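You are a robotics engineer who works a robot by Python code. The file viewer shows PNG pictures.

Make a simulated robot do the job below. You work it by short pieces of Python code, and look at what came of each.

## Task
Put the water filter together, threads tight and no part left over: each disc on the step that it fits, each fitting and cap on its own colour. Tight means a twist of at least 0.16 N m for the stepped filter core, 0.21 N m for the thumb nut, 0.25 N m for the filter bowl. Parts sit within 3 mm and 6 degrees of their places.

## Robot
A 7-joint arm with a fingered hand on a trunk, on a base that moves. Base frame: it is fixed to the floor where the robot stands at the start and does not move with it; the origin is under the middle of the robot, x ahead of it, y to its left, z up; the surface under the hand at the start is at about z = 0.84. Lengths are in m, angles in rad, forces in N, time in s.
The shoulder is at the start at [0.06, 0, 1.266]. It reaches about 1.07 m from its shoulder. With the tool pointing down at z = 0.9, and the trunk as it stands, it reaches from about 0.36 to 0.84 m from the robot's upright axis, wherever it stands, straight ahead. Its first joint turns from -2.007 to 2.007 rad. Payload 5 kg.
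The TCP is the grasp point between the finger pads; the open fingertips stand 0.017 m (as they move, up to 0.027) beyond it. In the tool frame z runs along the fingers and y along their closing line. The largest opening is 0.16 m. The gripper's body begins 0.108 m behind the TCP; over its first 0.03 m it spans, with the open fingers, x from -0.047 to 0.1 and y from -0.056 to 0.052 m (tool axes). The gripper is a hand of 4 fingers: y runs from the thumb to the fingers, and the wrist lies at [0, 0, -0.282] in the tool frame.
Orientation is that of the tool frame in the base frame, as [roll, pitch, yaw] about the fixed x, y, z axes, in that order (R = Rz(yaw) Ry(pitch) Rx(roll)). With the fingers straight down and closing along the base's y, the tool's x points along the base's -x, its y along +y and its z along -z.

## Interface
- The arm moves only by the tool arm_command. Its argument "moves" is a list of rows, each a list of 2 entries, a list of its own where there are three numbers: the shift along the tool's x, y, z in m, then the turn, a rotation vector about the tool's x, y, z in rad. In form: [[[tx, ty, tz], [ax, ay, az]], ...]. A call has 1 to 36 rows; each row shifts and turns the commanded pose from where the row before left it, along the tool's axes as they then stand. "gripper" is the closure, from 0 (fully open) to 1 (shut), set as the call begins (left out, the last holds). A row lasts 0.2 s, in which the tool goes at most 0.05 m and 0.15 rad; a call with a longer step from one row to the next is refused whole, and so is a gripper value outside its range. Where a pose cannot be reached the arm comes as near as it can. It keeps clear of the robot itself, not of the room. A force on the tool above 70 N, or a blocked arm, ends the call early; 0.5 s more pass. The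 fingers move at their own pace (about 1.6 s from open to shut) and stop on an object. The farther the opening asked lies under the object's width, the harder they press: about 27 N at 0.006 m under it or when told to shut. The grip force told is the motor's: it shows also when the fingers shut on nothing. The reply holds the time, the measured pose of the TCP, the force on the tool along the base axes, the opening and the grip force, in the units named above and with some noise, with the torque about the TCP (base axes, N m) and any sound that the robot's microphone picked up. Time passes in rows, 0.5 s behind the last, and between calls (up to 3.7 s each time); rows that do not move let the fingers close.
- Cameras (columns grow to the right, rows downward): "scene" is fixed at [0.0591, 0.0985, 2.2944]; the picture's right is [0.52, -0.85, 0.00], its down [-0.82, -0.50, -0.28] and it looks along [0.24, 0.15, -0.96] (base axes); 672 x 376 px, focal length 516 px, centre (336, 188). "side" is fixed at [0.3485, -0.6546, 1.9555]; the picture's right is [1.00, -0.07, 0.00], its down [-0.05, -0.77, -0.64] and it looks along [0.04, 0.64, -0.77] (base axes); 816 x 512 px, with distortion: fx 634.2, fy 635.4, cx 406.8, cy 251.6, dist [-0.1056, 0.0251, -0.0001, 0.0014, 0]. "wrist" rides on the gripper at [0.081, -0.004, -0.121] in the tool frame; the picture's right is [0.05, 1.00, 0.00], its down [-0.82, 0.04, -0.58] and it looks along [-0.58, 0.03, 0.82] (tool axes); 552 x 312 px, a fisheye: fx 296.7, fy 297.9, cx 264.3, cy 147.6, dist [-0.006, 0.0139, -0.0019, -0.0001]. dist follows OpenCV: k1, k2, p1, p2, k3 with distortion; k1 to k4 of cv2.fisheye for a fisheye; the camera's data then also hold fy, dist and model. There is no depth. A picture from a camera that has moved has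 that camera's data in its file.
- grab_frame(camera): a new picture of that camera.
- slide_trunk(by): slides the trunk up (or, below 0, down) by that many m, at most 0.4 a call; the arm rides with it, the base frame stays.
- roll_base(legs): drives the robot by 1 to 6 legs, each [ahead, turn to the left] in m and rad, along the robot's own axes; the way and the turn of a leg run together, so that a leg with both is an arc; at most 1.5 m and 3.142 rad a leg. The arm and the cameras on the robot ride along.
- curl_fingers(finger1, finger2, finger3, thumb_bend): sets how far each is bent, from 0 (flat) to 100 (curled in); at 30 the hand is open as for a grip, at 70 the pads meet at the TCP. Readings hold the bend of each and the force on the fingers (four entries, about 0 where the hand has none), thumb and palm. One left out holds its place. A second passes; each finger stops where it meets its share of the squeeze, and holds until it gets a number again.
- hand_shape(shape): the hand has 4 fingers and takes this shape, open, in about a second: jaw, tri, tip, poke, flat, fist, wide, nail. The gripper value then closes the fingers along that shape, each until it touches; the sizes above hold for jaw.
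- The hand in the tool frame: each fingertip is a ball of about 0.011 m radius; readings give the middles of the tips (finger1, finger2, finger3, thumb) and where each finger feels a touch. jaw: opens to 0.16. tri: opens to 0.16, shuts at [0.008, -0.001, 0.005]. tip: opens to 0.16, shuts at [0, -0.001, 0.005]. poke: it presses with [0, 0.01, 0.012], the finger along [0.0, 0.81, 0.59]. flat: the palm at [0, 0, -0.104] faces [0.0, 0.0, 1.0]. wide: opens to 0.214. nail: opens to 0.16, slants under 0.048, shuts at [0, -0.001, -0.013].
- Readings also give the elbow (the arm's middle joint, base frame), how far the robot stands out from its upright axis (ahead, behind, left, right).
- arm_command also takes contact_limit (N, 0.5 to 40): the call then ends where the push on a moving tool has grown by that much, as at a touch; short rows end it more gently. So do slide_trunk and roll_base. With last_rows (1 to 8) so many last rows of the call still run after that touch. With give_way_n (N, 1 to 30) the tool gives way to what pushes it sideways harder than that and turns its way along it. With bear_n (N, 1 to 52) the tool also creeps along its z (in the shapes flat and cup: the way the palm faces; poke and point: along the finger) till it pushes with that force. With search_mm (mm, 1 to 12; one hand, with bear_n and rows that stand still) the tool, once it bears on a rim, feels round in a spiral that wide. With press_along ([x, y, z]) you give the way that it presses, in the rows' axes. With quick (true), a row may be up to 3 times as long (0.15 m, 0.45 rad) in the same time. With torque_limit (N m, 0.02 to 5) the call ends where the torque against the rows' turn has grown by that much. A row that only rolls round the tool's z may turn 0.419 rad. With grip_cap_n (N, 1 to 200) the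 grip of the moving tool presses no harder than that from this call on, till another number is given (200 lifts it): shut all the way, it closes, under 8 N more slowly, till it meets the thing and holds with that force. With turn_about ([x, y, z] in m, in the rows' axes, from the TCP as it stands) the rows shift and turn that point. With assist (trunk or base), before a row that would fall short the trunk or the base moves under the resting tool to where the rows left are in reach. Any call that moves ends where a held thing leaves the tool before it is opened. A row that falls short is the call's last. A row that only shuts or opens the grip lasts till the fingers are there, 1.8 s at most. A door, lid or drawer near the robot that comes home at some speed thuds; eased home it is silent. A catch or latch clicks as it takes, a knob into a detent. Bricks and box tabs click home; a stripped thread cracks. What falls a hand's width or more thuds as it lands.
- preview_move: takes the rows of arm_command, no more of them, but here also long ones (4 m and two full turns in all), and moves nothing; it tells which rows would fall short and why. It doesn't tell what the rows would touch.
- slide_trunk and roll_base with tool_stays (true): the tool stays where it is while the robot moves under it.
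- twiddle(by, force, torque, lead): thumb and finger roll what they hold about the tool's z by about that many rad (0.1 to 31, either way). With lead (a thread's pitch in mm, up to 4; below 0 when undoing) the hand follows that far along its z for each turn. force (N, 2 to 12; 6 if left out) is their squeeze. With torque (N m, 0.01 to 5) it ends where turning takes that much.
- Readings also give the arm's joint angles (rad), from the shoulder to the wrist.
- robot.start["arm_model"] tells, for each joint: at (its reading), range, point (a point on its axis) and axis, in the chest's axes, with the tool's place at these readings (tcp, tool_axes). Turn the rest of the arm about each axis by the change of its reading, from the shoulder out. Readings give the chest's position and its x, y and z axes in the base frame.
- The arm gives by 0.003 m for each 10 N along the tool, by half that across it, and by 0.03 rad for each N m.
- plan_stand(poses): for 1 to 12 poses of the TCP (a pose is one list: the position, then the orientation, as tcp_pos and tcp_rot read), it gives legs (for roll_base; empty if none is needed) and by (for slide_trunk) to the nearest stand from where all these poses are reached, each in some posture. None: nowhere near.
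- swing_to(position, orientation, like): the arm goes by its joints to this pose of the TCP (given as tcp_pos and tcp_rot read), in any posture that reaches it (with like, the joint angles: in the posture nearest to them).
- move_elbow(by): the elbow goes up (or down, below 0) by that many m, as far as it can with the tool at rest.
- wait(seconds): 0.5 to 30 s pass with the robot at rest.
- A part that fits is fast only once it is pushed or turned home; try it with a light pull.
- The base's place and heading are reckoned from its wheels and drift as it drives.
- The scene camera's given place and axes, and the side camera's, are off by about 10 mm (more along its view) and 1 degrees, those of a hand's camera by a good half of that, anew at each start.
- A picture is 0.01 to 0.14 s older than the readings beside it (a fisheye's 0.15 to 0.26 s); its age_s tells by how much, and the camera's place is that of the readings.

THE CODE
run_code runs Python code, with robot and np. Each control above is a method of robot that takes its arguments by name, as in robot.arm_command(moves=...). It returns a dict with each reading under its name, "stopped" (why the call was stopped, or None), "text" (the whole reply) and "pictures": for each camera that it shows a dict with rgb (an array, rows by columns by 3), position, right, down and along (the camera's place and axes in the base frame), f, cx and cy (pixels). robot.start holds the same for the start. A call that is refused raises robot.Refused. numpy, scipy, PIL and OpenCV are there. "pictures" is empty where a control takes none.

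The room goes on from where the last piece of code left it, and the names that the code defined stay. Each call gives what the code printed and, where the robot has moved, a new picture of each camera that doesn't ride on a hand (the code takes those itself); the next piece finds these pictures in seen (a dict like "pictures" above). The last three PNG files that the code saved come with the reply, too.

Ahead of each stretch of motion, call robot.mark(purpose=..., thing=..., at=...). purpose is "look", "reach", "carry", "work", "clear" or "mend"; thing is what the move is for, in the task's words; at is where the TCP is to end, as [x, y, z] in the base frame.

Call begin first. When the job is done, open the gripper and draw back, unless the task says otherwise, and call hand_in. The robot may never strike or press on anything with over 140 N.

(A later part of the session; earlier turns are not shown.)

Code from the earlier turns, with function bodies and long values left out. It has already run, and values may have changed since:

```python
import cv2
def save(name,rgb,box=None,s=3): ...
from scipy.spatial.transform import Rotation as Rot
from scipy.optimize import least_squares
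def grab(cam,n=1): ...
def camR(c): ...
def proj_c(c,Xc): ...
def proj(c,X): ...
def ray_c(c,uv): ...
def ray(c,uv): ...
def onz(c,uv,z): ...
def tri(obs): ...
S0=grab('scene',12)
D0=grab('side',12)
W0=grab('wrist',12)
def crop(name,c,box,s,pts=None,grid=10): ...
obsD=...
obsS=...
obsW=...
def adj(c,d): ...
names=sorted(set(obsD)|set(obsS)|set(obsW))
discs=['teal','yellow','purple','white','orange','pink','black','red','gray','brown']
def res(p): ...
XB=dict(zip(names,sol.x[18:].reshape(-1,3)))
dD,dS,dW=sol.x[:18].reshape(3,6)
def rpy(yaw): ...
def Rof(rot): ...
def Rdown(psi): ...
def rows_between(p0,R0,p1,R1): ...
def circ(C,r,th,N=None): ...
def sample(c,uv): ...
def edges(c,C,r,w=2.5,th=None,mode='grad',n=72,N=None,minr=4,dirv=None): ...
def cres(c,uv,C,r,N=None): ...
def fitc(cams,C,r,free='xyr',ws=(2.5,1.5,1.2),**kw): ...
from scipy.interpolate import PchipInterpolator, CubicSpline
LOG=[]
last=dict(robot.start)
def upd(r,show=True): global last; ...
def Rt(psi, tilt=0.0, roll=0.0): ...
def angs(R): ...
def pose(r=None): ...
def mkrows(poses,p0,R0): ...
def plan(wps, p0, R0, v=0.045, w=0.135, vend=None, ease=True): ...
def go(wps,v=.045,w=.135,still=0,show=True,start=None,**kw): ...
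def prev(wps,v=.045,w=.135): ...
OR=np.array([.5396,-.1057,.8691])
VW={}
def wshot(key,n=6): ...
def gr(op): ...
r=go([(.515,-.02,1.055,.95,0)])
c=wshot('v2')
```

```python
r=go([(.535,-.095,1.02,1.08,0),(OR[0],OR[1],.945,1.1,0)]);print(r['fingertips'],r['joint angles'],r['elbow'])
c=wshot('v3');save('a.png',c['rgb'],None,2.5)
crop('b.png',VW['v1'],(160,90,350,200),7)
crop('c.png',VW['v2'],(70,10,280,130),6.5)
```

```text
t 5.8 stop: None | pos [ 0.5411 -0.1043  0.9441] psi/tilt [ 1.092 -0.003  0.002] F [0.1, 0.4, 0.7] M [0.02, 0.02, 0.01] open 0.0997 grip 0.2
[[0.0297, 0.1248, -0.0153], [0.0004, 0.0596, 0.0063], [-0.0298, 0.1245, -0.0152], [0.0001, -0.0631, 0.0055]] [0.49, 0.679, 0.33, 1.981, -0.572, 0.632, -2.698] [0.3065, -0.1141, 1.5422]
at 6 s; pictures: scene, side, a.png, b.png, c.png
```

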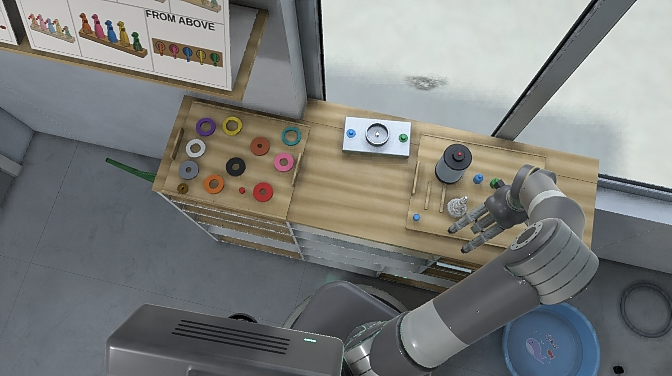

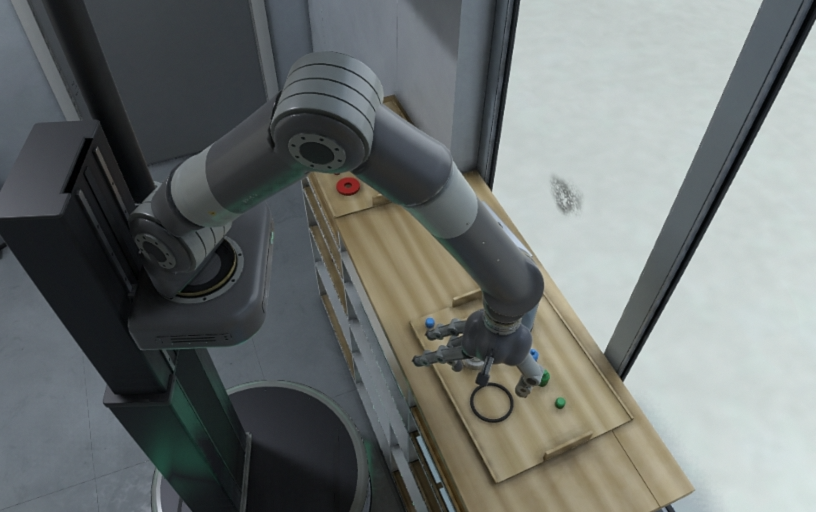

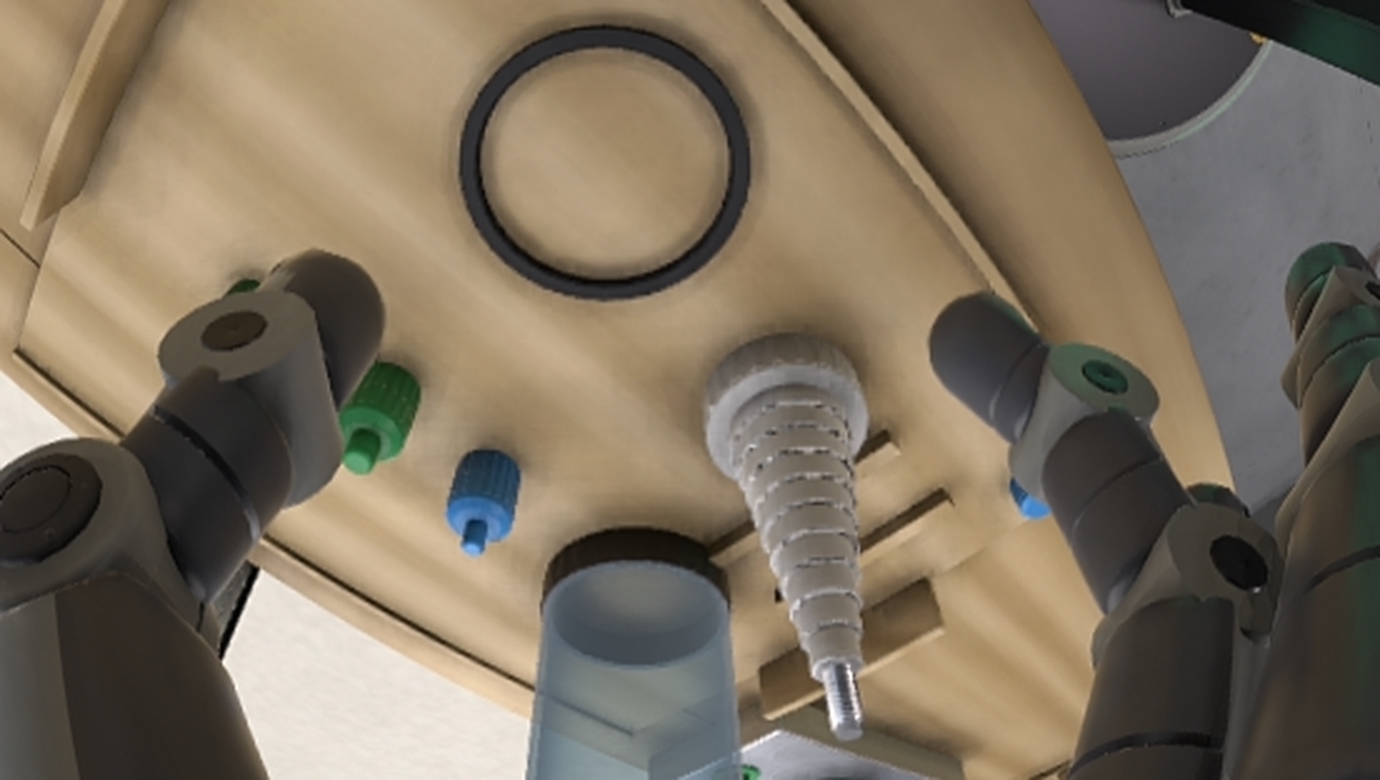

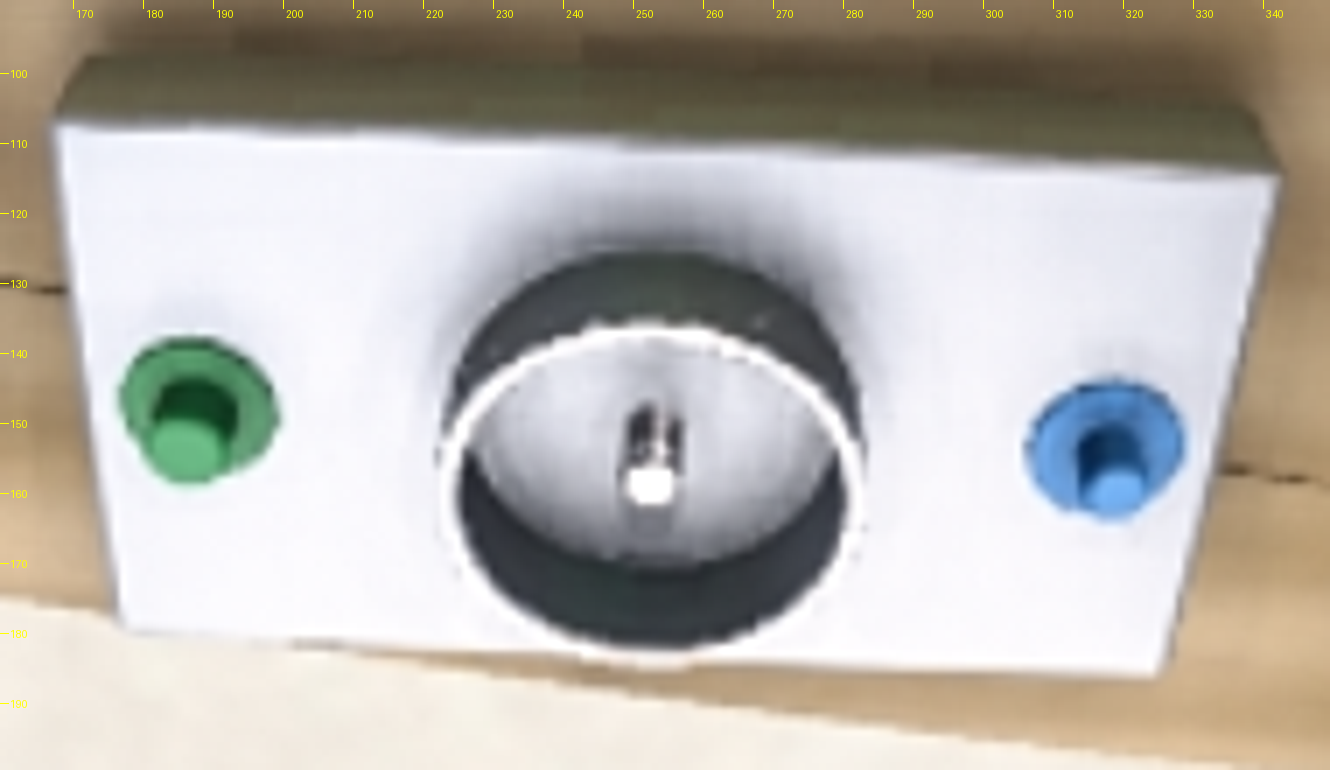

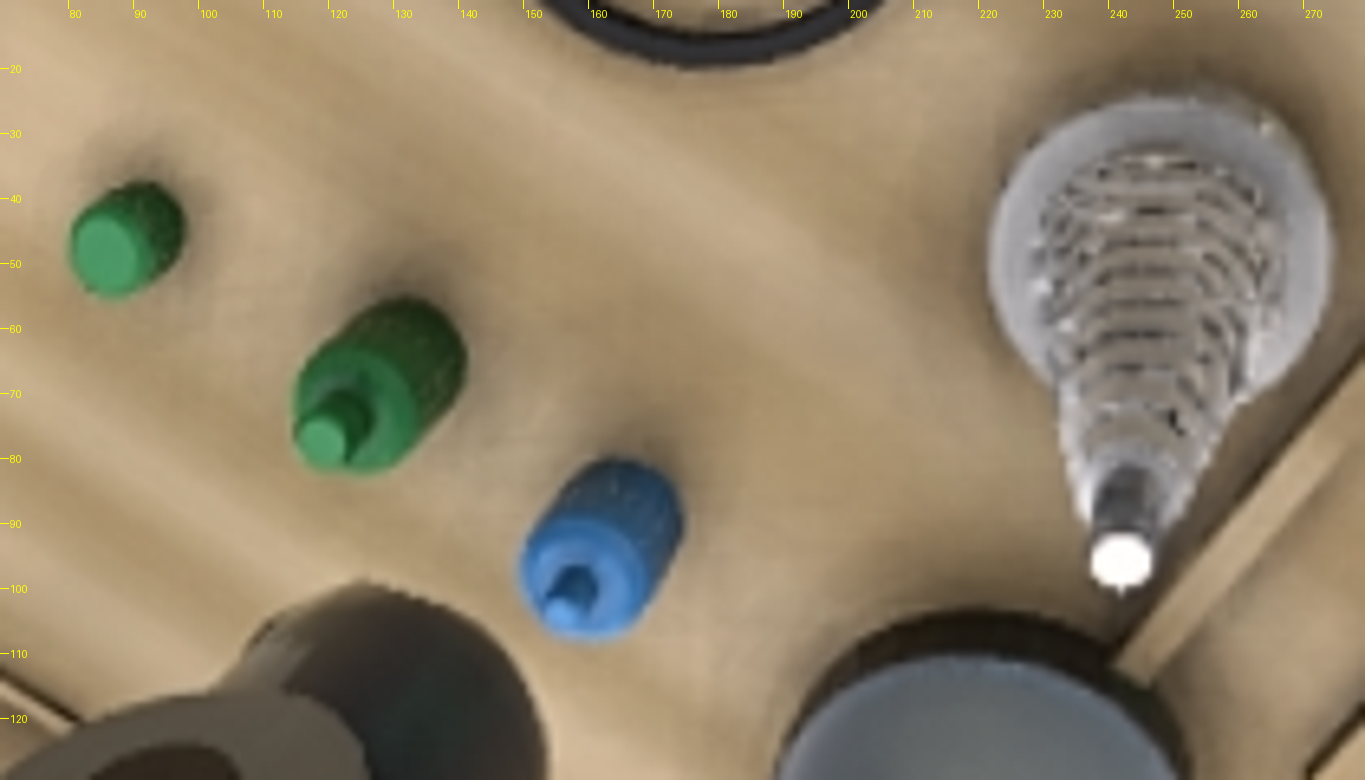

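```python
crop('a.png',VW['v2'],(160,160,440,280),5)
crop('b.png',VW['v3'],(120,130,360,312),5.5)
crop('c.png',VW['v3'],(175,0,310,130),8)
```

```text
at 6 s; pictures: a.png, b.png, c.png
```

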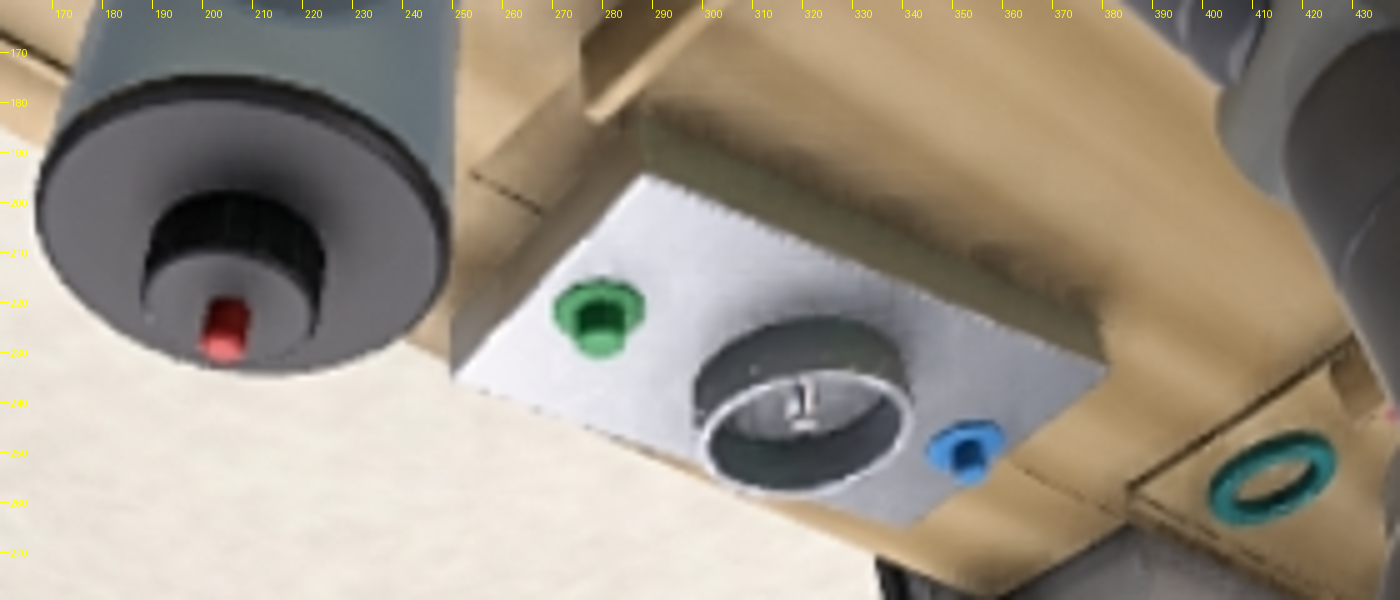

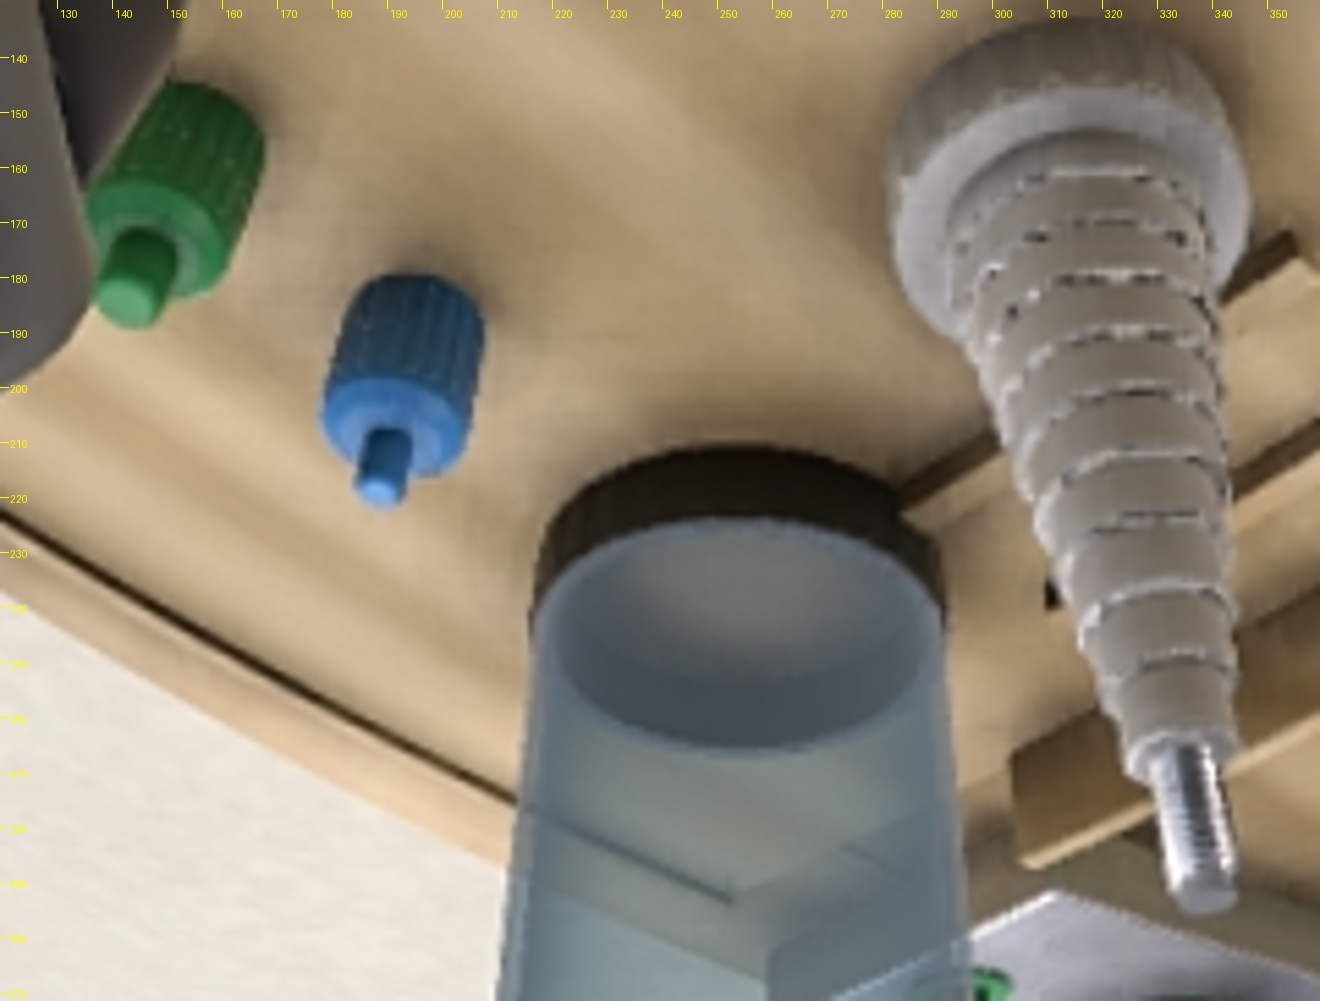

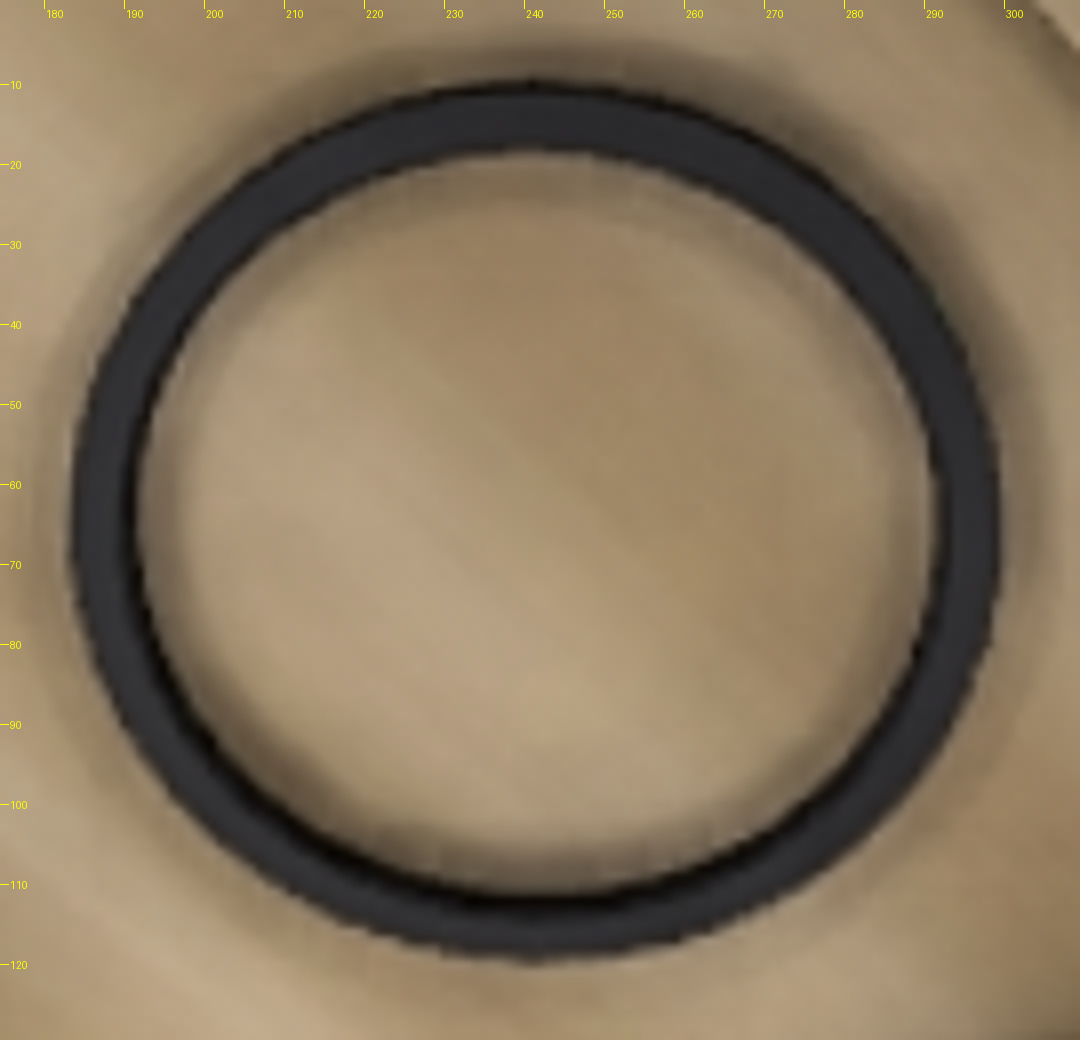

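```python
def cp(box,s,**k): return {n:(box[0]+v[0]/s-.5,box[1]+v[1]/s-.5) for n,v in k.items()}
W0['tcp']=pose(robot.start);VW['v0']=W0
OBS={'v0':obsW,
 'v1':cp((160,90),7,Dn=(55,124),A=(1280,176),B=(1161,678),C=(121,628),stud=(650,485),gsp=(187,450),bsp=(1114,495)),
 'v2':{**cp((70,10),6.5,gcap=(107,256),gfit=(322,441),bfit=(563,610),core=(1121,560)),**cp((160,160),5,rpin=(222,350),Dn=(646,174),A=(1107,371),C=(452,378),B=(905,528),gsp=(600,343),bsp=(970,475),stud=(803,420)),'bcap':(353.9,74.6)},
 'v3':cp((120,130),5.5,gfit=(129,303),bfit=(379,490),core=(1204,893),Dn=(1057,890))}
OBS['v1'].update(cp((0,0),2.5,red=(1287,62),pink=(1172,216),brown=(1237,301),black=(1342,208)))
wk=list(OBS)
def unpack(p):
    return p[:6],p[6:12],p[12:18],p[18:18+6*len(wk)].reshape(-1,6),dict(zip(names,p[18+6*len(wk):].reshape(-1,3)))
def res2(p,verbose=False):
    dD,dS,dW,dv,X=unpack(p);r=[]
    for c,o,d in ((D0,obsD,dD),(S0,obsS,dS)):
        e=proj(adj(c,d),[X[n] for n in o])-np.array(list(o.values()));r+=list((e/.35).ravel())+list(d[:3]/.008)+list(d[3:]/.012)
    r+=list(dW[:3]/.004)+list(dW[3:]/.007)
    for k,d in zip(wk,dv):
        o=OBS[k];e=proj(adj(VW[k],dW+d),[X[n] for n in o])-np.array(list(o.values()));r+=list((e/.35).ravel())+list(d[:3]/.0002)+list(d[3:]/.0007)
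        if verbose: print(k,dict(zip(o,np.round(e,1).tolist())))
    z=np.array([X[n][2] for n in discs]);r+=list((z-z.mean())/.0002)
    z=np.array([X[n][2] for n in('A','B','C','Dn')]);r+=list((z-z.mean())/.0002)
    r+=[(X['bsp'][2]-X['gsp'][2])/.0005,(X['bcap'][2]-X['gcap'][2])/.001,(X['bfit'][2]-X['gfit'][2])/.001]
    return np.array(r)
sol=least_squares(res2,np.r_[dD,dS,dW,np.zeros(6*len(wk)),np.array([XB[n] for n in names]).ravel()],loss='soft_l1',f_scale=1.5)
dD,dS,dW,dv,XB=unpack(sol.x);res2(sol.x,True)
print(dD,dS,dW);print(dv)
cov=np.linalg.inv(sol.jac.T@sol.jac);print(np.sqrt(np.diag(cov))[12:18])
for n in names:print(n,XB[n])
Dc=adj(D0,dD);Sc=adj(S0,dS)
c=adj(VW['v3'],dW);p,R=c['tcp']
T=p+c['tips']@R.T
pts=[]
for t in T[[0,1,3]]:
    n=t-c['position'];dist=np.linalg.norm(n);n/=dist
    pts+=list(proj(c,circ(t,.011/np.sqrt(1-(.011/dist)**2),np.linspace(0,6.28,40),n)))
crop('a.png',c,(80,80,552,200),3,pts)
```

```text
v0 {'A': [-0.0, 0.2], 'B': [0.4, -0.1], 'C': [-0.3, -0.4], 'Dn': [0.3, -0.2], 'stud': [0.3, -0.1], 'bsp': [0.0, 0.7], 'gsp': [0.3, -0.2], 'pink': [0.2, -0.1], 'brown': [-0.2, -0.1], 'teal': [-0.0, 0.1], 'yellow': [-0.1, -0.0], 'purple': [-0.2, -0.0], 'bcap': [-0.1, 0.1]}
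v1 {'Dn': [-0.6, -0.4], 'A': [-0.1, -0.0], 'B': [-0.0, -0.4], 'C': [0.1, 0.4], 'stud': [-0.2, -0.1], 'gsp': [-0.5, 0.1], 'bsp': [0.2, -0.4], 'red': [0.1, -0.1], 'pink': [-0.4, 0.1], 'brown': [0.3, 0.3], 'black': [0.0, 0.1]}
v2 {'gcap': [0.1, -0.1], 'gfit': [0.2, 0.1], 'bfit': [-0.3, 0.4], 'core': [-0.0, 0.2], 'rpin': [0.0, 0.0], 'Dn': [-0.1, 0.2], 'A': [0.4, -0.1], 'C': [-0.1, 0.0], 'B': [-0.3, -0.2], 'gsp': [0.3, 0.0], 'bsp': [0.1, -0.4], 'stud': [0.1, 0.7], 'bcap': [0.2, 0.3]}
v3 {'gfit': [-0.3, -0.2], 'bfit': [0.1, -0.2], 'core': [0.1, -0.1], 'Dn': [-0.1, 0.2]}
[ 0.0023  0.0021 -0.0083  0.0097  0.0035 -0.0097] [ 0.0052  0.0069 -0.0284 -0.0046 -0.0081 -0.0052] [-0.0022  0.0017  0.0141 -0.0063  0.0167 -0.0013]
[[ 0.0001 -0.      0.0001  0.0003  0.0005 -0.0001]
 [-0.0003 -0.0001 -0.0001  0.0005 -0.0018  0.0001]
 [ 0.0001  0.0008  0.     -0.0038  0.0009 -0.0001]
 [-0.     -0.0002 -0.      0.0003 -0.0001  0.0002]]
[0.0019 0.0034 0.005  0.0029 0.0028 0.0031]
A [0.5124 0.3639 0.8737]
B [0.6099 0.4118 0.8738]
C [0.6966 0.2335 0.8737]
Dn [0.5997 0.1861 0.8737]
bcap [0.4517 0.0745 0.8658]
bfit [ 0.6459 -0.0232  0.8919]
black [0.3034 0.608  0.8627]
brown [0.3953 0.5837 0.8627]
bsp [0.5704 0.3691 0.888 ]
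core [ 0.536  -0.0112  0.9786]
gcap [ 0.6859 -0.1228  0.8664]
gfit [ 0.6588 -0.071   0.8923]
gray [0.2217 0.7221 0.8627]
gsp [0.6389 0.2282 0.8879]
nut [0.166  0.7028 0.865 ]
orange [0.2253 0.6321 0.8627]
oring [ 0.5554 -0.1104  0.8548]
pink [0.3905 0.494  0.8628]
purple [0.3608 0.7605 0.8628]
rcap [0.253  0.5506 0.865 ]
red [0.2821 0.4953 0.8627]
rpin [0.6253 0.0622 1.0072]
stud [0.6047 0.2984 0.8911]
teal [0.4721 0.5205 0.8627]
white [0.2883 0.7452 0.8627]
yellow [0.406  0.6935 0.8627]
at 6 s; pictures: a.png
```

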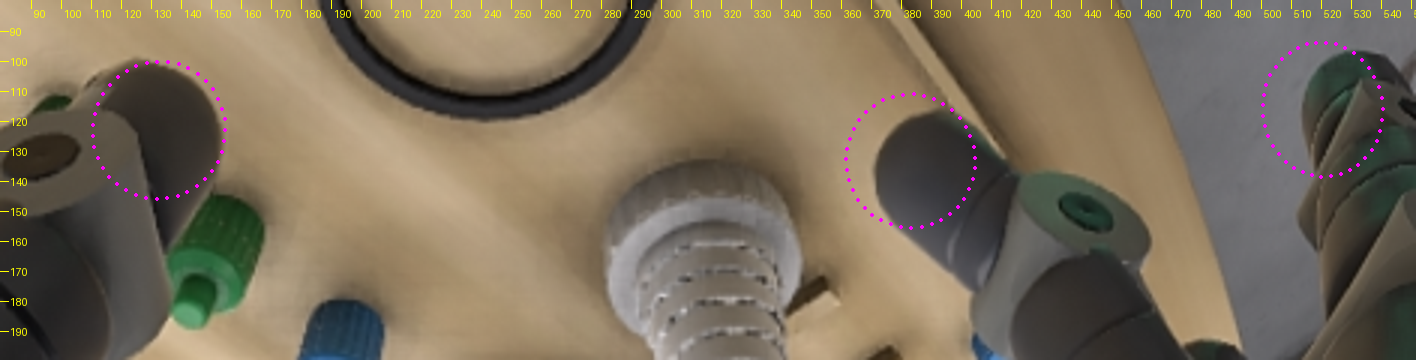

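```python
c2=grab('wrist',8);c1=VW['v3']
print(c1['position'],c2['position'],c1['along'],c2['along'],c1['right'],c2['right'],c2['age_s'])
g=lambda c:cv2.cvtColor(c['f32'],cv2.COLOR_RGB2GRAY)[20:300,160:360]
print(cv2.phaseCorrelate(g(c1),g(c2)))
# nominal mount from each view
for k,c in VW.items():
    p,R=c['tcp'];print(k,R.T@(c['position']-p),R.T@c['along'],R.T@c['right'])
c=adj(c2,dW)
for z in (.850,.855,.860):
    C=onz(c,(241.5,64.5),z)
    o=fitc([c],C,.042,'xyr',ws=(6,3,1.5),mode='dir',dirv=[1,1,1]);i=fitc([c],C,.036,'xyr',ws=(6,3,1.5),mode='dir',dirv=[-1,-1,-1]);print(o[:2],i[:2])
```

```text
[ 0.5072 -0.1777  1.0652] [ 0.5072 -0.1777  1.0652] [ 0.2375  0.5224 -0.819 ] [ 0.2375  0.5224 -0.819 ] [-0.9106  0.4131 -0.0006] [-0.9106  0.4131 -0.0006] 0.18
((0.002409898221714002, -0.002614161346855326), 0.9991071099042892)
v1 [ 0.0796 -0.003  -0.1208] [-0.5757  0.031   0.8171] [ 0.0538  0.9985 -0.0002]
v2 [ 0.08   -0.0029 -0.12  ] [-0.5758  0.0304  0.817 ] [ 0.051   0.9987 -0.0013]
v3 [ 0.0811 -0.004  -0.1209] [-0.5755  0.0314  0.8172] [ 0.0533  0.9985 -0.0008]
v0 [ 0.081  -0.0043 -0.1213] [-0.5775  0.0304  0.8159] [ 0.0518  0.9987 -0.0005]
(array([ 0.5566, -0.1075,  0.85  ,  0.0432]), 0.18446629010191737) (array([ 0.5562, -0.1081,  0.85  ,  0.0363]), 0.11051760734087852)
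(array([ 0.5555, -0.109 ,  0.855 ,  0.0422]), 0.1913270593355627) (array([ 0.5551, -0.1096,  0.855 ,  0.0354]), 0.11164848126566494)
(array([ 0.5545, -0.1105,  0.86  ,  0.0411]), 0.16754701460807012) (array([ 0.5541, -0.1111,  0.86  ,  0.0346]), 0.10710960422914856)
at 6 s; pictures: none, as the robot has not moved
```

```python
p,R=VW['v3']['tcp'];Rc=camR(VW['v3']);p0_,R0_=VW['v0']['tcp']
MR=Rot.from_matrix([R.T@Rc,R0_.T@camR(VW['v0'])]).mean().as_matrix();Mp=np.array([.081,-.0041,-.1211])
def tcp_from(c):
    R=camR(c)@MR.T;return c['position']-R@Mp,R
for k in VW: VW[k]['tcp']=tcp_from(VW[k])
def wshot(key,n=6):
    pp=None
    for i in range(12):
        c=grab('wrist',1)
        if pp is not None and np.allclose(pp,np.r_[c['position'],c['along']],atol=1.1e-4): break
        pp=np.r_[c['position'],c['along']]
    c=grab('wrist',n);c['tcp']=tcp_from(c);c['tips']=np.array(last['fingertips']);VW[key]=c
    print('shot',key,i,'tcp',c['tcp'][0],angs(c['tcp'][1]));return c
r=go([(.554,-.109,.90,1.1,0)],v=.025,still=1);print(r['fingertips'])
c=wshot('v4');save('a.png',c['rgb'],None,2.5)
```

```text
t 6.8 stop: None | pos [ 0.5549 -0.1082  0.8996] psi/tilt [ 1.101 -0.001 -0.   ] F [-0.5, 0.2, 0.2] M [-0.03, 0.02, 0.02] open 0.0997 grip 0.1
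[[0.0297, 0.1248, -0.0153], [0.0004, 0.0596, 0.0063], [-0.0298, 0.1245, -0.0152], [0.0001, -0.0631, 0.0055]]
shot v4 1 tcp [ 0.5531 -0.1091  0.8999] [ 1.1019 -0.0019  0.0013]
at 7 s; pictures: scene, side, a.png
```

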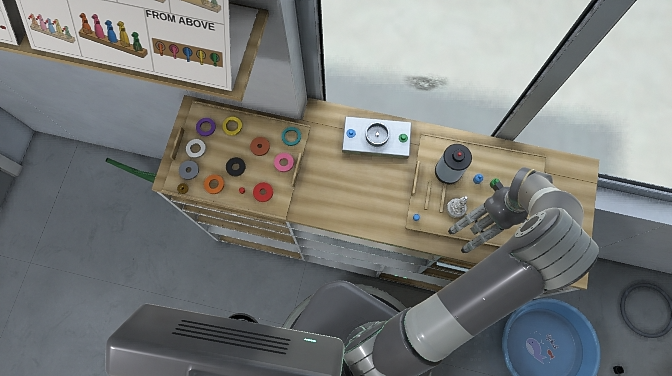

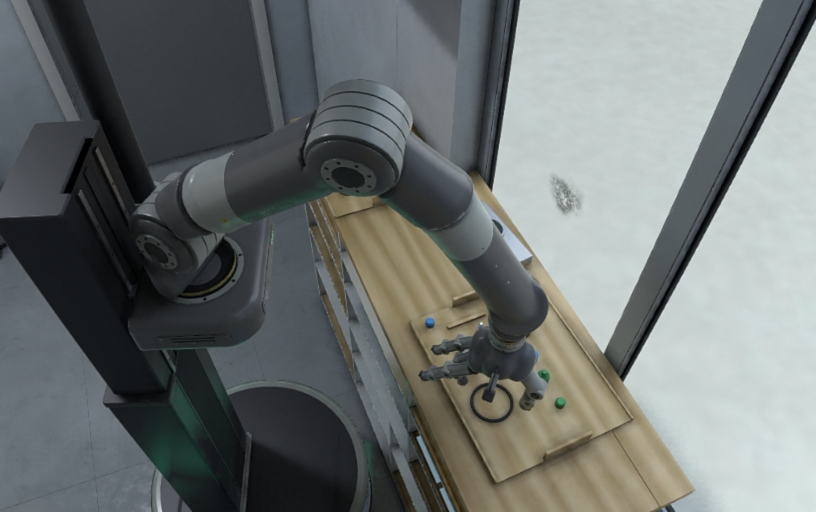

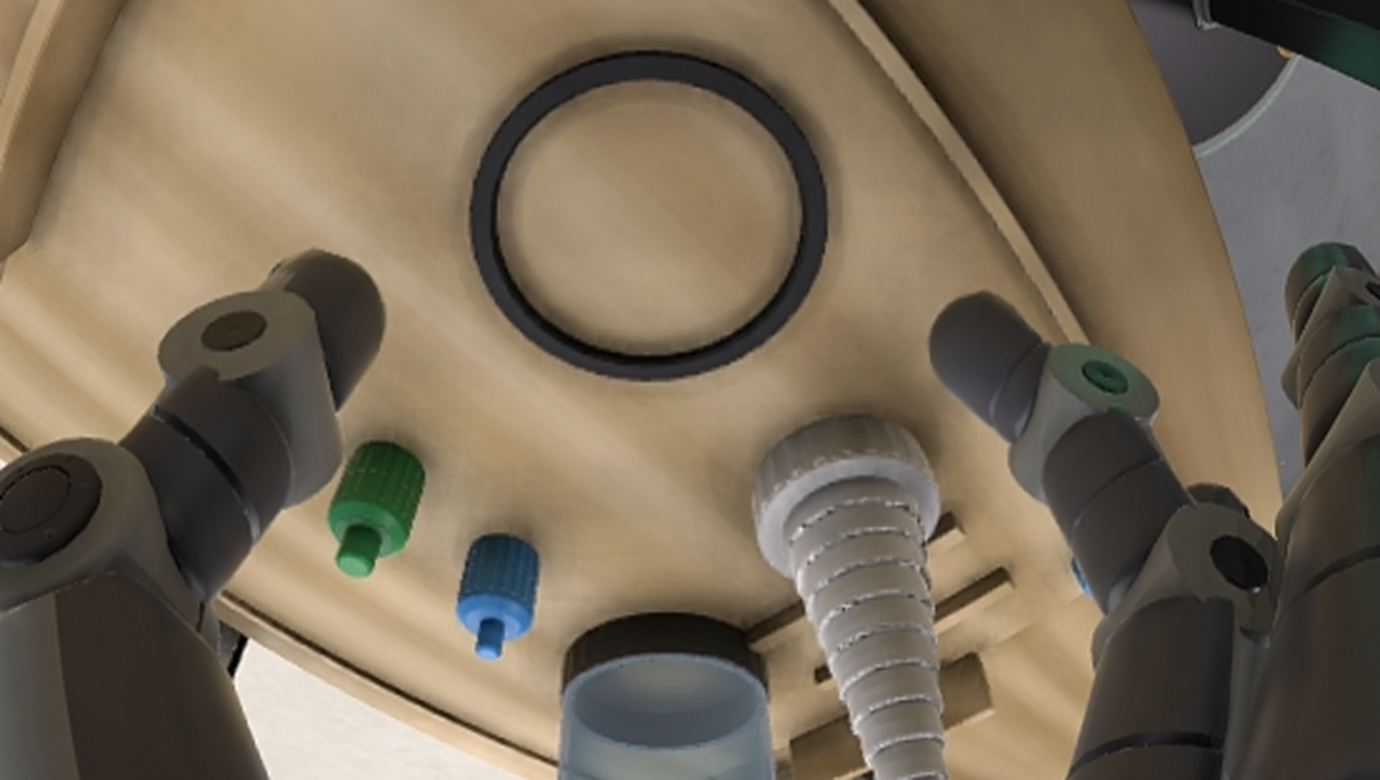

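```python
tg=[(.48,.24,1.05,.45),(.515,-.02,1.055,.95),(OR[0],OR[1],.945,1.1),(.554,-.109,.90,1.1)]
cp_,cR_=np.array([.4098,.3586,1.0808]),Rt(0)
CM={'v0':(cp_,cR_)}
for i,t in enumerate(tg):
    mp,mR=pose(LOG[i]);dp=mR.T@(np.array(t[:3])-mp);dR=mR.T@Rt(t[3])
    cp_=cp_+cR_@dp;cR_=cR_@dR;CM['v%d'%(i+1)]=(cp_,cR_)
    a=pose(LOG[i+1]);b=VW['v%d'%(i+1)]['tcp']
    print(cp_,angs(cR_),'| read-cmd',(a[0]-cp_)*1e3,(angs(a[1])-angs(cR_))*1e3,'| cam-cmd',(b[0]-cp_)*1e3,(angs(b[1])-angs(cR_))*1e3)
crop('b.png',VW['v4'],(120,150,390,312),5)
```

```text
[0.4805 0.2401 1.05  ] [ 0.4506 -0.0006 -0.001 ] | read-cmd [-0.7395  0.2398  0.141 ] [ 2.9994 -0.3579 -0.6237] | cam-cmd [-0.0302  1.8103 -0.2068] [ 4.2601 -1.2336  0.0368]
[ 0.515  -0.0203  1.055 ] [0.947  0.     0.0007] | read-cmd [-0.8558 -1.2578  0.115 ] [ 1.5915  2.9823 -0.3115] | cam-cmd [-1.2297  0.1029 -1.0095] [ 0.0997  2.1435 -0.7768]
[ 0.5402 -0.1048  0.9451] [ 1.0984 -0.003  -0.0001] | read-cmd [ 0.9419  0.469  -0.9667] [-6.8156 -0.0048  1.7345] | cam-cmd [ 0.6256  0.3292 -1.3085] [-6.0659 -1.1622  1.653 ]
[ 0.553  -0.1093  0.9009] [ 1.1068  0.     -0.0017] | read-cmd [ 1.8782  1.146  -1.3432] [-6.2177 -1.0194  1.3271] | cam-cmd [ 0.0587  0.2754 -1.0054] [-4.8925 -1.9601  3.0441]
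at 7 s; pictures: b.png
```

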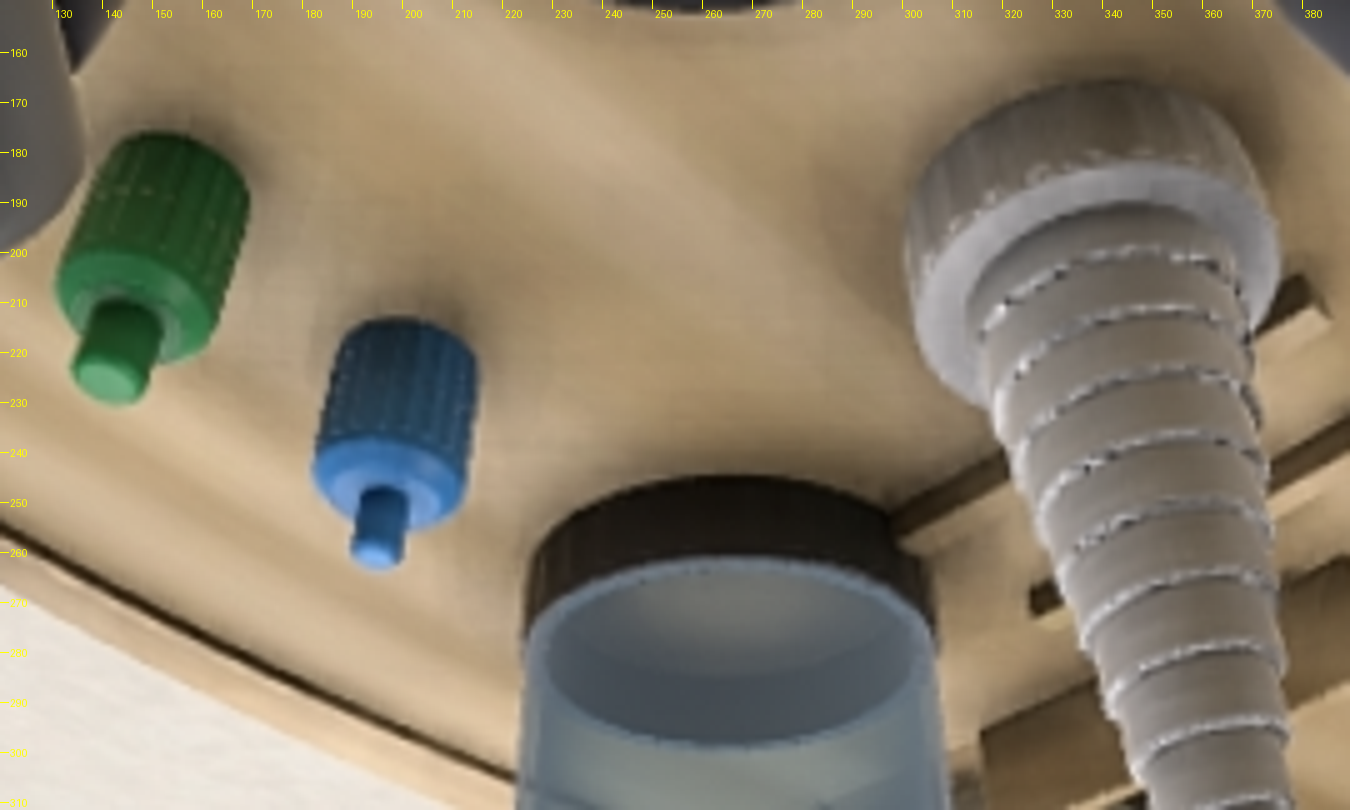

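```python
def setpose(c,p,R):
    c['tcp']=(p,R);Rc=R@MR;c['position']=p+R@Mp;c['right'],c['down'],c['along']=Rc.T
for i in range(5):
    k='v%d'%i;a=pose(LOG[i]);b=VW[k]['tcp'];VW[k]['raw']=b
    setpose(VW[k],(a[0]+b[0]+CM[k][0])/3,Rot.from_matrix([a[1],b[1]]).mean().as_matrix())
OBS['v4']=cp((120,150),5,gfit=(108,380),bfit=(377,554))
wk=list(OBS)
# ring edges: silhouette of a flat ring (outer: bottom edge near, top edge far)
def ringedges(c,C,ro,ri):
    return edges(c,C,ro,3,mode='dir',dirv=[1,1,1],n=40),edges(c,C,ri,3,mode='dir',dirv=[-1,-1,-1],n=40)
RE={}
for k in('v3','v4'):
    c=adj(VW[k],dW);C=np.array([.5553,-.1093,.855])
    o=fitc([c],C,.042,'xyr',ws=(8,4,2),mode='dir',dirv=[1,1,1])[0];RE[k]=ringedges(c,o[:3],o[3],o[3]-.0065)
def ringres(c,E,C,ro,ri,h):
    Cb=np.array(C)-[0,0,h]
    return np.r_[np.minimum(cres(c,E[0],C,ro),cres(c,E[0],Cb,ro)),np.maximum(cres(c,E[1],C,ri),cres(c,E[1],Cb,ri))]
def res3(p,verbose=False):
    ro,ri,h=p[-3:];dD,dS,dW,dv,X=unpack(p[:-3]);r=[]
    for c,o,d in ((D0,obsD,dD),(S0,obsS,dS)):
        e=proj(adj(c,d),[X[n] for n in o])-np.array(list(o.values()));r+=list((e/.35).ravel())+list(d[:3]/[.008,.008,.02])+list(d[3:]/.012)
    r+=list(dW[:3]/[.004,.004,.01])+list(dW[3:]/.008)
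    for k,d in zip(wk,dv):
        o=OBS[k];c=adj(VW[k],dW+d);e=proj(c,[X[n] for n in o])-np.array(list(o.values()));r+=list((e/.35).ravel())+list(d[:3]/.0005)+list(d[3:]/.001)
        if k in RE:
            e2=ringres(c,RE[k],X['oring']+[0,0,h/2],ro,ri,h);r+=list(e2/.25)
            if verbose: print('ring',e2.std())
        if verbose: print(k,np.round(e.std(),2))
    z=np.array([X[n][2] for n in discs]);r+=list((z-z.mean())/.0002)
    z=np.array([X[n][2] for n in('A','B','C','Dn')]);r+=list((z-z.mean())/.0002)
    r+=[(X['bsp'][2]-X['gsp'][2])/.0005,(X['bcap'][2]-X['gcap'][2])/.001,(X['bfit'][2]-X['gfit'][2])/.001]
    return np.array(r)
sol=least_squares(res3,np.r_[dD,dS,dW,np.zeros(6*len(wk)),np.array([XB[n] for n in names]).ravel(),.0415,.036,.004],loss='soft_l1',f_scale=1.5,x_scale=1e-3)
dD,dS,dW,dv,XB=unpack(sol.x[:-3]);res3(sol.x,True);print('ring',sol.x[-3:])
print(dD,dS,dW);print(dv)
cov=np.linalg.inv(sol.jac.T@sol.jac);print('tool-frame offset',MR@dW[:3],np.sqrt(np.diag(MR@cov[12:15,12:15]@MR.T)))
for n in ['oring','stud','A','core','bfit','teal']:print(n,XB[n])
def tipoverlay(c,name,box=(80,60,552,200),s=3):
    p,R=c['tcp'];T=p+c['tips']@R.T;pts=[]
    for t in T[[0,1,3]]:
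        n=t-c['position'];dist=np.linalg.norm(n);n/=dist
        pts+=list(proj(c,circ(t,.011/np.sqrt(1-(.011/dist)**2),np.linspace(0,6.28,40),n)))
    crop(name,c,box,s,pts)
tipoverlay(adj(VW['v4'],dW),'a.png')
```

```text
v0 0.22
v1 0.25
v2 0.23
ring 0.16336531265702392
v3 0.19
ring 0.17351740486268077
v4 0.1
ring [0.0417 0.0359 0.0033]
[ 0.0028 -0.0014 -0.004   0.0072  0.0029 -0.0041] [ 0.0017  0.0029 -0.0223 -0.0069 -0.0071 -0.0017] [ 0.0002  0.0009  0.0184 -0.0036  0.0152  0.0029]
[[ 0.0001 -0.0002  0.0001  0.0003 -0.     -0.0005]
 [-0.0005  0.      0.     -0.     -0.0007 -0.0001]
 [ 0.0007  0.002   0.0003 -0.0012  0.0008  0.0004]
 [-0.0005 -0.0003  0.0003  0.0003  0.0001  0.0003]
 [ 0.0002 -0.0002 -0.0009  0.0003  0.     -0.0001]]
tool-frame offset [-0.0114  0.0008  0.0145] [0.0023 0.002  0.0062]
oring [ 0.5539 -0.1074  0.851 ]
stud [0.6049 0.3002 0.8866]
A [0.5129 0.3661 0.8692]
core [ 0.5355 -0.0081  0.9741]
bfit [ 0.6454 -0.0209  0.887 ]
teal [0.4728 0.522  0.8598]
at 7 s; pictures: a.png
```

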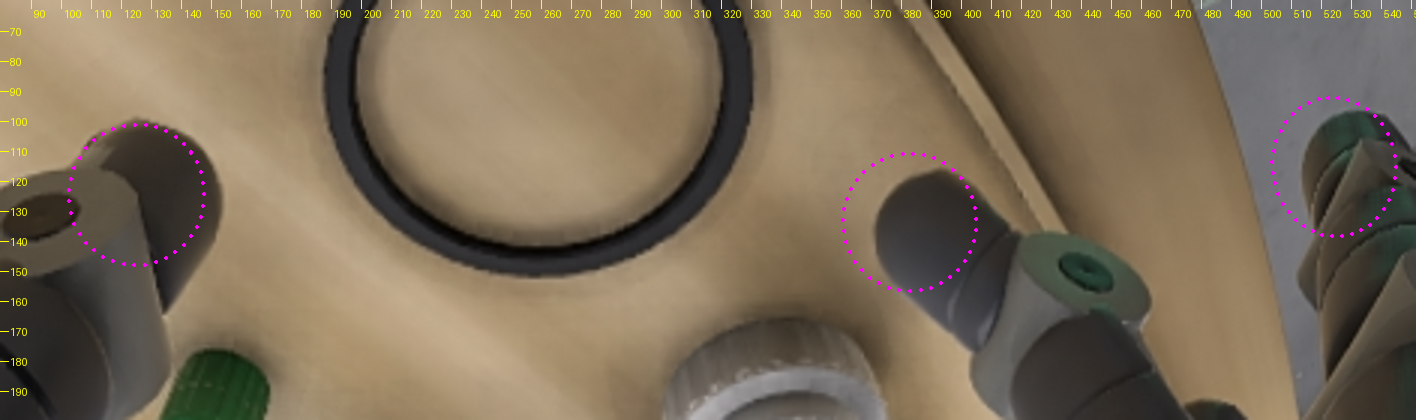

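```python
TIPOBS={3:(131,123),1:(390.5,135.5),0:(531,115)}
def adjw(c,d,ki):
    c=adj(c,d);c['f']=c['f']*(1+ki[0]);c['fy']=c['fy']*(1+ki[0]);c['cx']+=ki[1];c['cy']+=ki[2];return c
def res4(p,verbose=False,usetip=True,sf=.02):
    ki=p[-3:];ro,ri,h=p[-6:-3];dD,dS,dW,dv,X=unpack(p[:-6]);r=[ki[0]/sf,ki[1]/(sf*200),ki[2]/(sf*200)]
    for c,o,d in ((D0,obsD,dD),(S0,obsS,dS)):
        e=proj(adj(c,d),[X[n] for n in o])-np.array(list(o.values()));r+=list((e/.3).ravel())+list(d[:3]/[.008,.008,.02])+list(d[3:]/.012)
    r+=list(dW[:3]/[.004,.004,.01])+list(dW[3:]/.008)
    for k,d in zip(wk,dv):
        o=OBS[k];c=adjw(VW[k],dW+d,ki);e=proj(c,[X[n] for n in o])-np.array(list(o.values()));r+=list((e/.3).ravel())+list(d[:3]/.0005)+list(d[3:]/.001)
        if k in RE: r+=list(ringres(c,RE[k],X['oring']+[0,0,h/2],ro,ri,h)/.3)
    c=adjw(VW['v4'],dW,ki);p_,R_=c['tcp'];e=proj(c,p_+c['tips'][list(TIPOBS)]@R_.T)-np.array(list(TIPOBS.values()))
    if verbose: print('tips',e.round(1).tolist())
    if usetip: r+=list(e.ravel()/2.5)
    z=np.array([X[n][2] for n in discs]);r+=list((z-z.mean())/.0002)
    z=np.array([X[n][2] for n in('A','B','C','Dn')]);r+=list((z-z.mean())/.0002)
    r+=[(X['bsp'][2]-X['gsp'][2])/.0005,(X['bcap'][2]-X['gcap'][2])/.001,(X['bfit'][2]-X['gfit'][2])/.001]
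    return np.array(r)
x0=np.r_[sol.x,0,0,0];SOL={}
for ut,sf in((False,.02),(True,.02),(True,1e-5)):
    s=least_squares(res4,x0,kwargs=dict(usetip=ut,sf=sf),loss='soft_l1',f_scale=2,x_scale=1e-3,max_nfev=30);SOL[ut,sf]=s
    a=unpack(s.x[:-6]);res4(s.x,True)
    print(ut,sf,'cost',round(s.cost,1),'ki',s.x[-3:],'ring',s.x[-6:-3],'dW',a[2],'tool',MR@a[2][:3]);print('  v2',a[3][2],'oring',a[4]['oring'],'stud',a[4]['stud'])
```

```text
tips [[-4.5, 0.9], [-7.1, -2.5], [-6.6, -0.3]]
False 0.02 cost 70.4 ki [ 0.0048 -0.9834  0.0473] ring [0.0416 0.0358 0.0033] dW [-0.0004  0.0012  0.0172 -0.0041  0.0122  0.0028] tool [-0.0109  0.0002  0.0134]
  v2 [ 0.0006  0.0018  0.0003 -0.0014  0.0008  0.0006] oring [ 0.5544 -0.1076  0.8513] stud [0.6055 0.2998 0.8865]
tips [[-1.6, 0.8], [-0.8, -1.6], [-0.9, 1.0]]
True 0.02 cost 72.3 ki [ 0.006  -1.2439  0.0453] ring [0.0415 0.0357 0.0032] dW [-0.0032  0.0008  0.0191 -0.0044  0.0135  0.0002] tool [-0.0118 -0.0026  0.0151]
  v2 [ 0.0007  0.0015  0.0002 -0.0013  0.0007  0.0006] oring [ 0.557  -0.1079  0.8501] stud [0.6065 0.2984 0.8852]
tips [[-2.1, 0.6], [-1.0, -1.5], [-1.1, 1.2]]
True 1e-05 cost 74.1 ki [ 0. -0. -0.] ring [0.0415 0.0357 0.0033] dW [-0.003   0.0008  0.0202 -0.0045  0.0174 -0.0005] tool [-0.0124 -0.0023  0.016 ]
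  v2 [ 0.0008  0.0016  0.0004 -0.0012  0.0008  0.0005] oring [ 0.5569 -0.108   0.8503] stud [0.606  0.2984 0.8862]
at 7 s; pictures: none, as the robot has not moved
```

```python
s=SOL[True,1e-5];dD,dS,dW,dv,XB=unpack(s.x[:-6]);Dc=adj(D0,dD);Sc=adj(S0,dS)
EST=[VW['v4']['tcp'][0].copy(),VW['v4']['tcp'][1].copy(),2.5]
def fuse(p,R,wt=1.):
    a=wt/(EST[2]+wt);EST[0]=EST[0]*(1-a)+p*a;EST[1]=Rot.from_matrix([EST[1],R]).mean([1-a,a]).as_matrix();EST[2]+=wt
def after(r,ps=None,show=True):
    p,R=pose(r)
    if ps is not None and not r['stopped'] and np.linalg.norm(ps[0]-p)<.003:
        EST[0]=ps[0].copy();EST[1]=R;EST[2]=.8;fuse(p,R)
    else: EST[:]=[p,R,1.]
    return upd(r,show)
def go(wps,v=.045,w=.135,still=0,pre=0,show=True,**kw):
    p0,R0=EST[:2];ps=plan(wps,p0,R0,v,w);Z=[[[0,0,0],[0,0,0]]];rows=Z*pre+mkrows(ps,p0,R0)+Z*still
    return after(robot.arm_command(moves=rows,**kw),ps[-1],show)
def hold(n=1,show=True,**kw):
    return after(robot.arm_command(moves=[[[0,0,0],[0,0,0]]]*n,**kw),(EST[0].copy(),EST[1]),show)
def wshot(key,n=6):
    grab('wrist',2);c=grab('wrist',n);p,R=tcp_from(c);c['raw']=(p,R)
    if np.linalg.norm(p-EST[0])>.004: print('pose jump',p-EST[0]);EST[:]=[p,R,1.]
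    else: fuse(p,R)
    setpose(c,EST[0].copy(),EST[1].copy());c['tips']=np.array(last['fingertips']);VW[key]=c
    print('shot',key,'tcp',EST[0],angs(EST[1]));return adj(c,dW)
t=XB['oring'][:2]+0.0017*Rt(1.1)[:2,1]
robot.mark(purpose='reach',thing='O-ring',at=[float(t[0]),float(t[1]),.866])
r=go([(t[0],t[1],.88,1.1,0),(t[0],t[1],.856,1.1,0)],v=.004,contact_limit=3);print(r['text'])
c=wshot('v5');tipoverlay(c,'a.png',(80,40,470,220),3.5)
```

```text
t 9.7 stop: stopped in row 12: the force on the tool changed by as much as was asked; the commanded pose now lies on the row's line, as far along as the tool got | pos [ 0.5559 -0.1079  0.8634] psi/tilt [ 1.101 -0.001 -0.   ] F [0.7, -0.1, 1.2] M [0.0, 0.07, 0.04] open 0.0997 grip 0.1
clock: 9.7
tcp_pos: [0.5559, -0.1079, 0.8634]
tcp_rot: [-3.142, -0.001, -2.041]
contact_force: [0.7, -0.1, 1.2]
moment: [0.0, 0.07, 0.04]
opening: 0.0997
grasp_force: 0.1
shape: tip
bend: [2.0, 45.0, 2.0, 45.0]
finger forces: [0.0, 0.8, 0.1, 0.0, 0.0, 0.0]
fingertips: [[0.0297, 0.1248, -0.0153], [-0.0007, 0.0605, 0.0061], [-0.0298, 0.1245, -0.0152], [0.0001, -0.0631, 0.0055]]
touch: [-, [-0.0023, 0.0642, 0.018], -, -]
joint angles: [0.419, 0.867, 0.248, 1.888, -0.588, 0.511, -2.639]
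elbow: [0.3576, -0.123, 1.4872]
joints allow a turn about the tool's z of: [6.283, -0.698]
trunk travel left (down, up): [-0.875, 0.115]
robot x, y, heading: [-0.0012, 0.0051, 0.001]
stands out: [0.648, 0.302, 0.345, 0.345]
chest position: [0.0006, 0.0002, 1.2663]
chest axes: [[1.0, 0.0, 0.0], [0.0, 1.0, 0.0], [0.0, 0.0, 1.0]]
stopped in row 12: the force on the tool changed by as much as was asked; the commanded pose now lies on the row's line, as far along as the tool got
shot v5 tcp [ 0.5559 -0.1077  0.8633] [ 1.0996 -0.0019  0.0005]
at 10 s; pictures: scene, side, a.png
```

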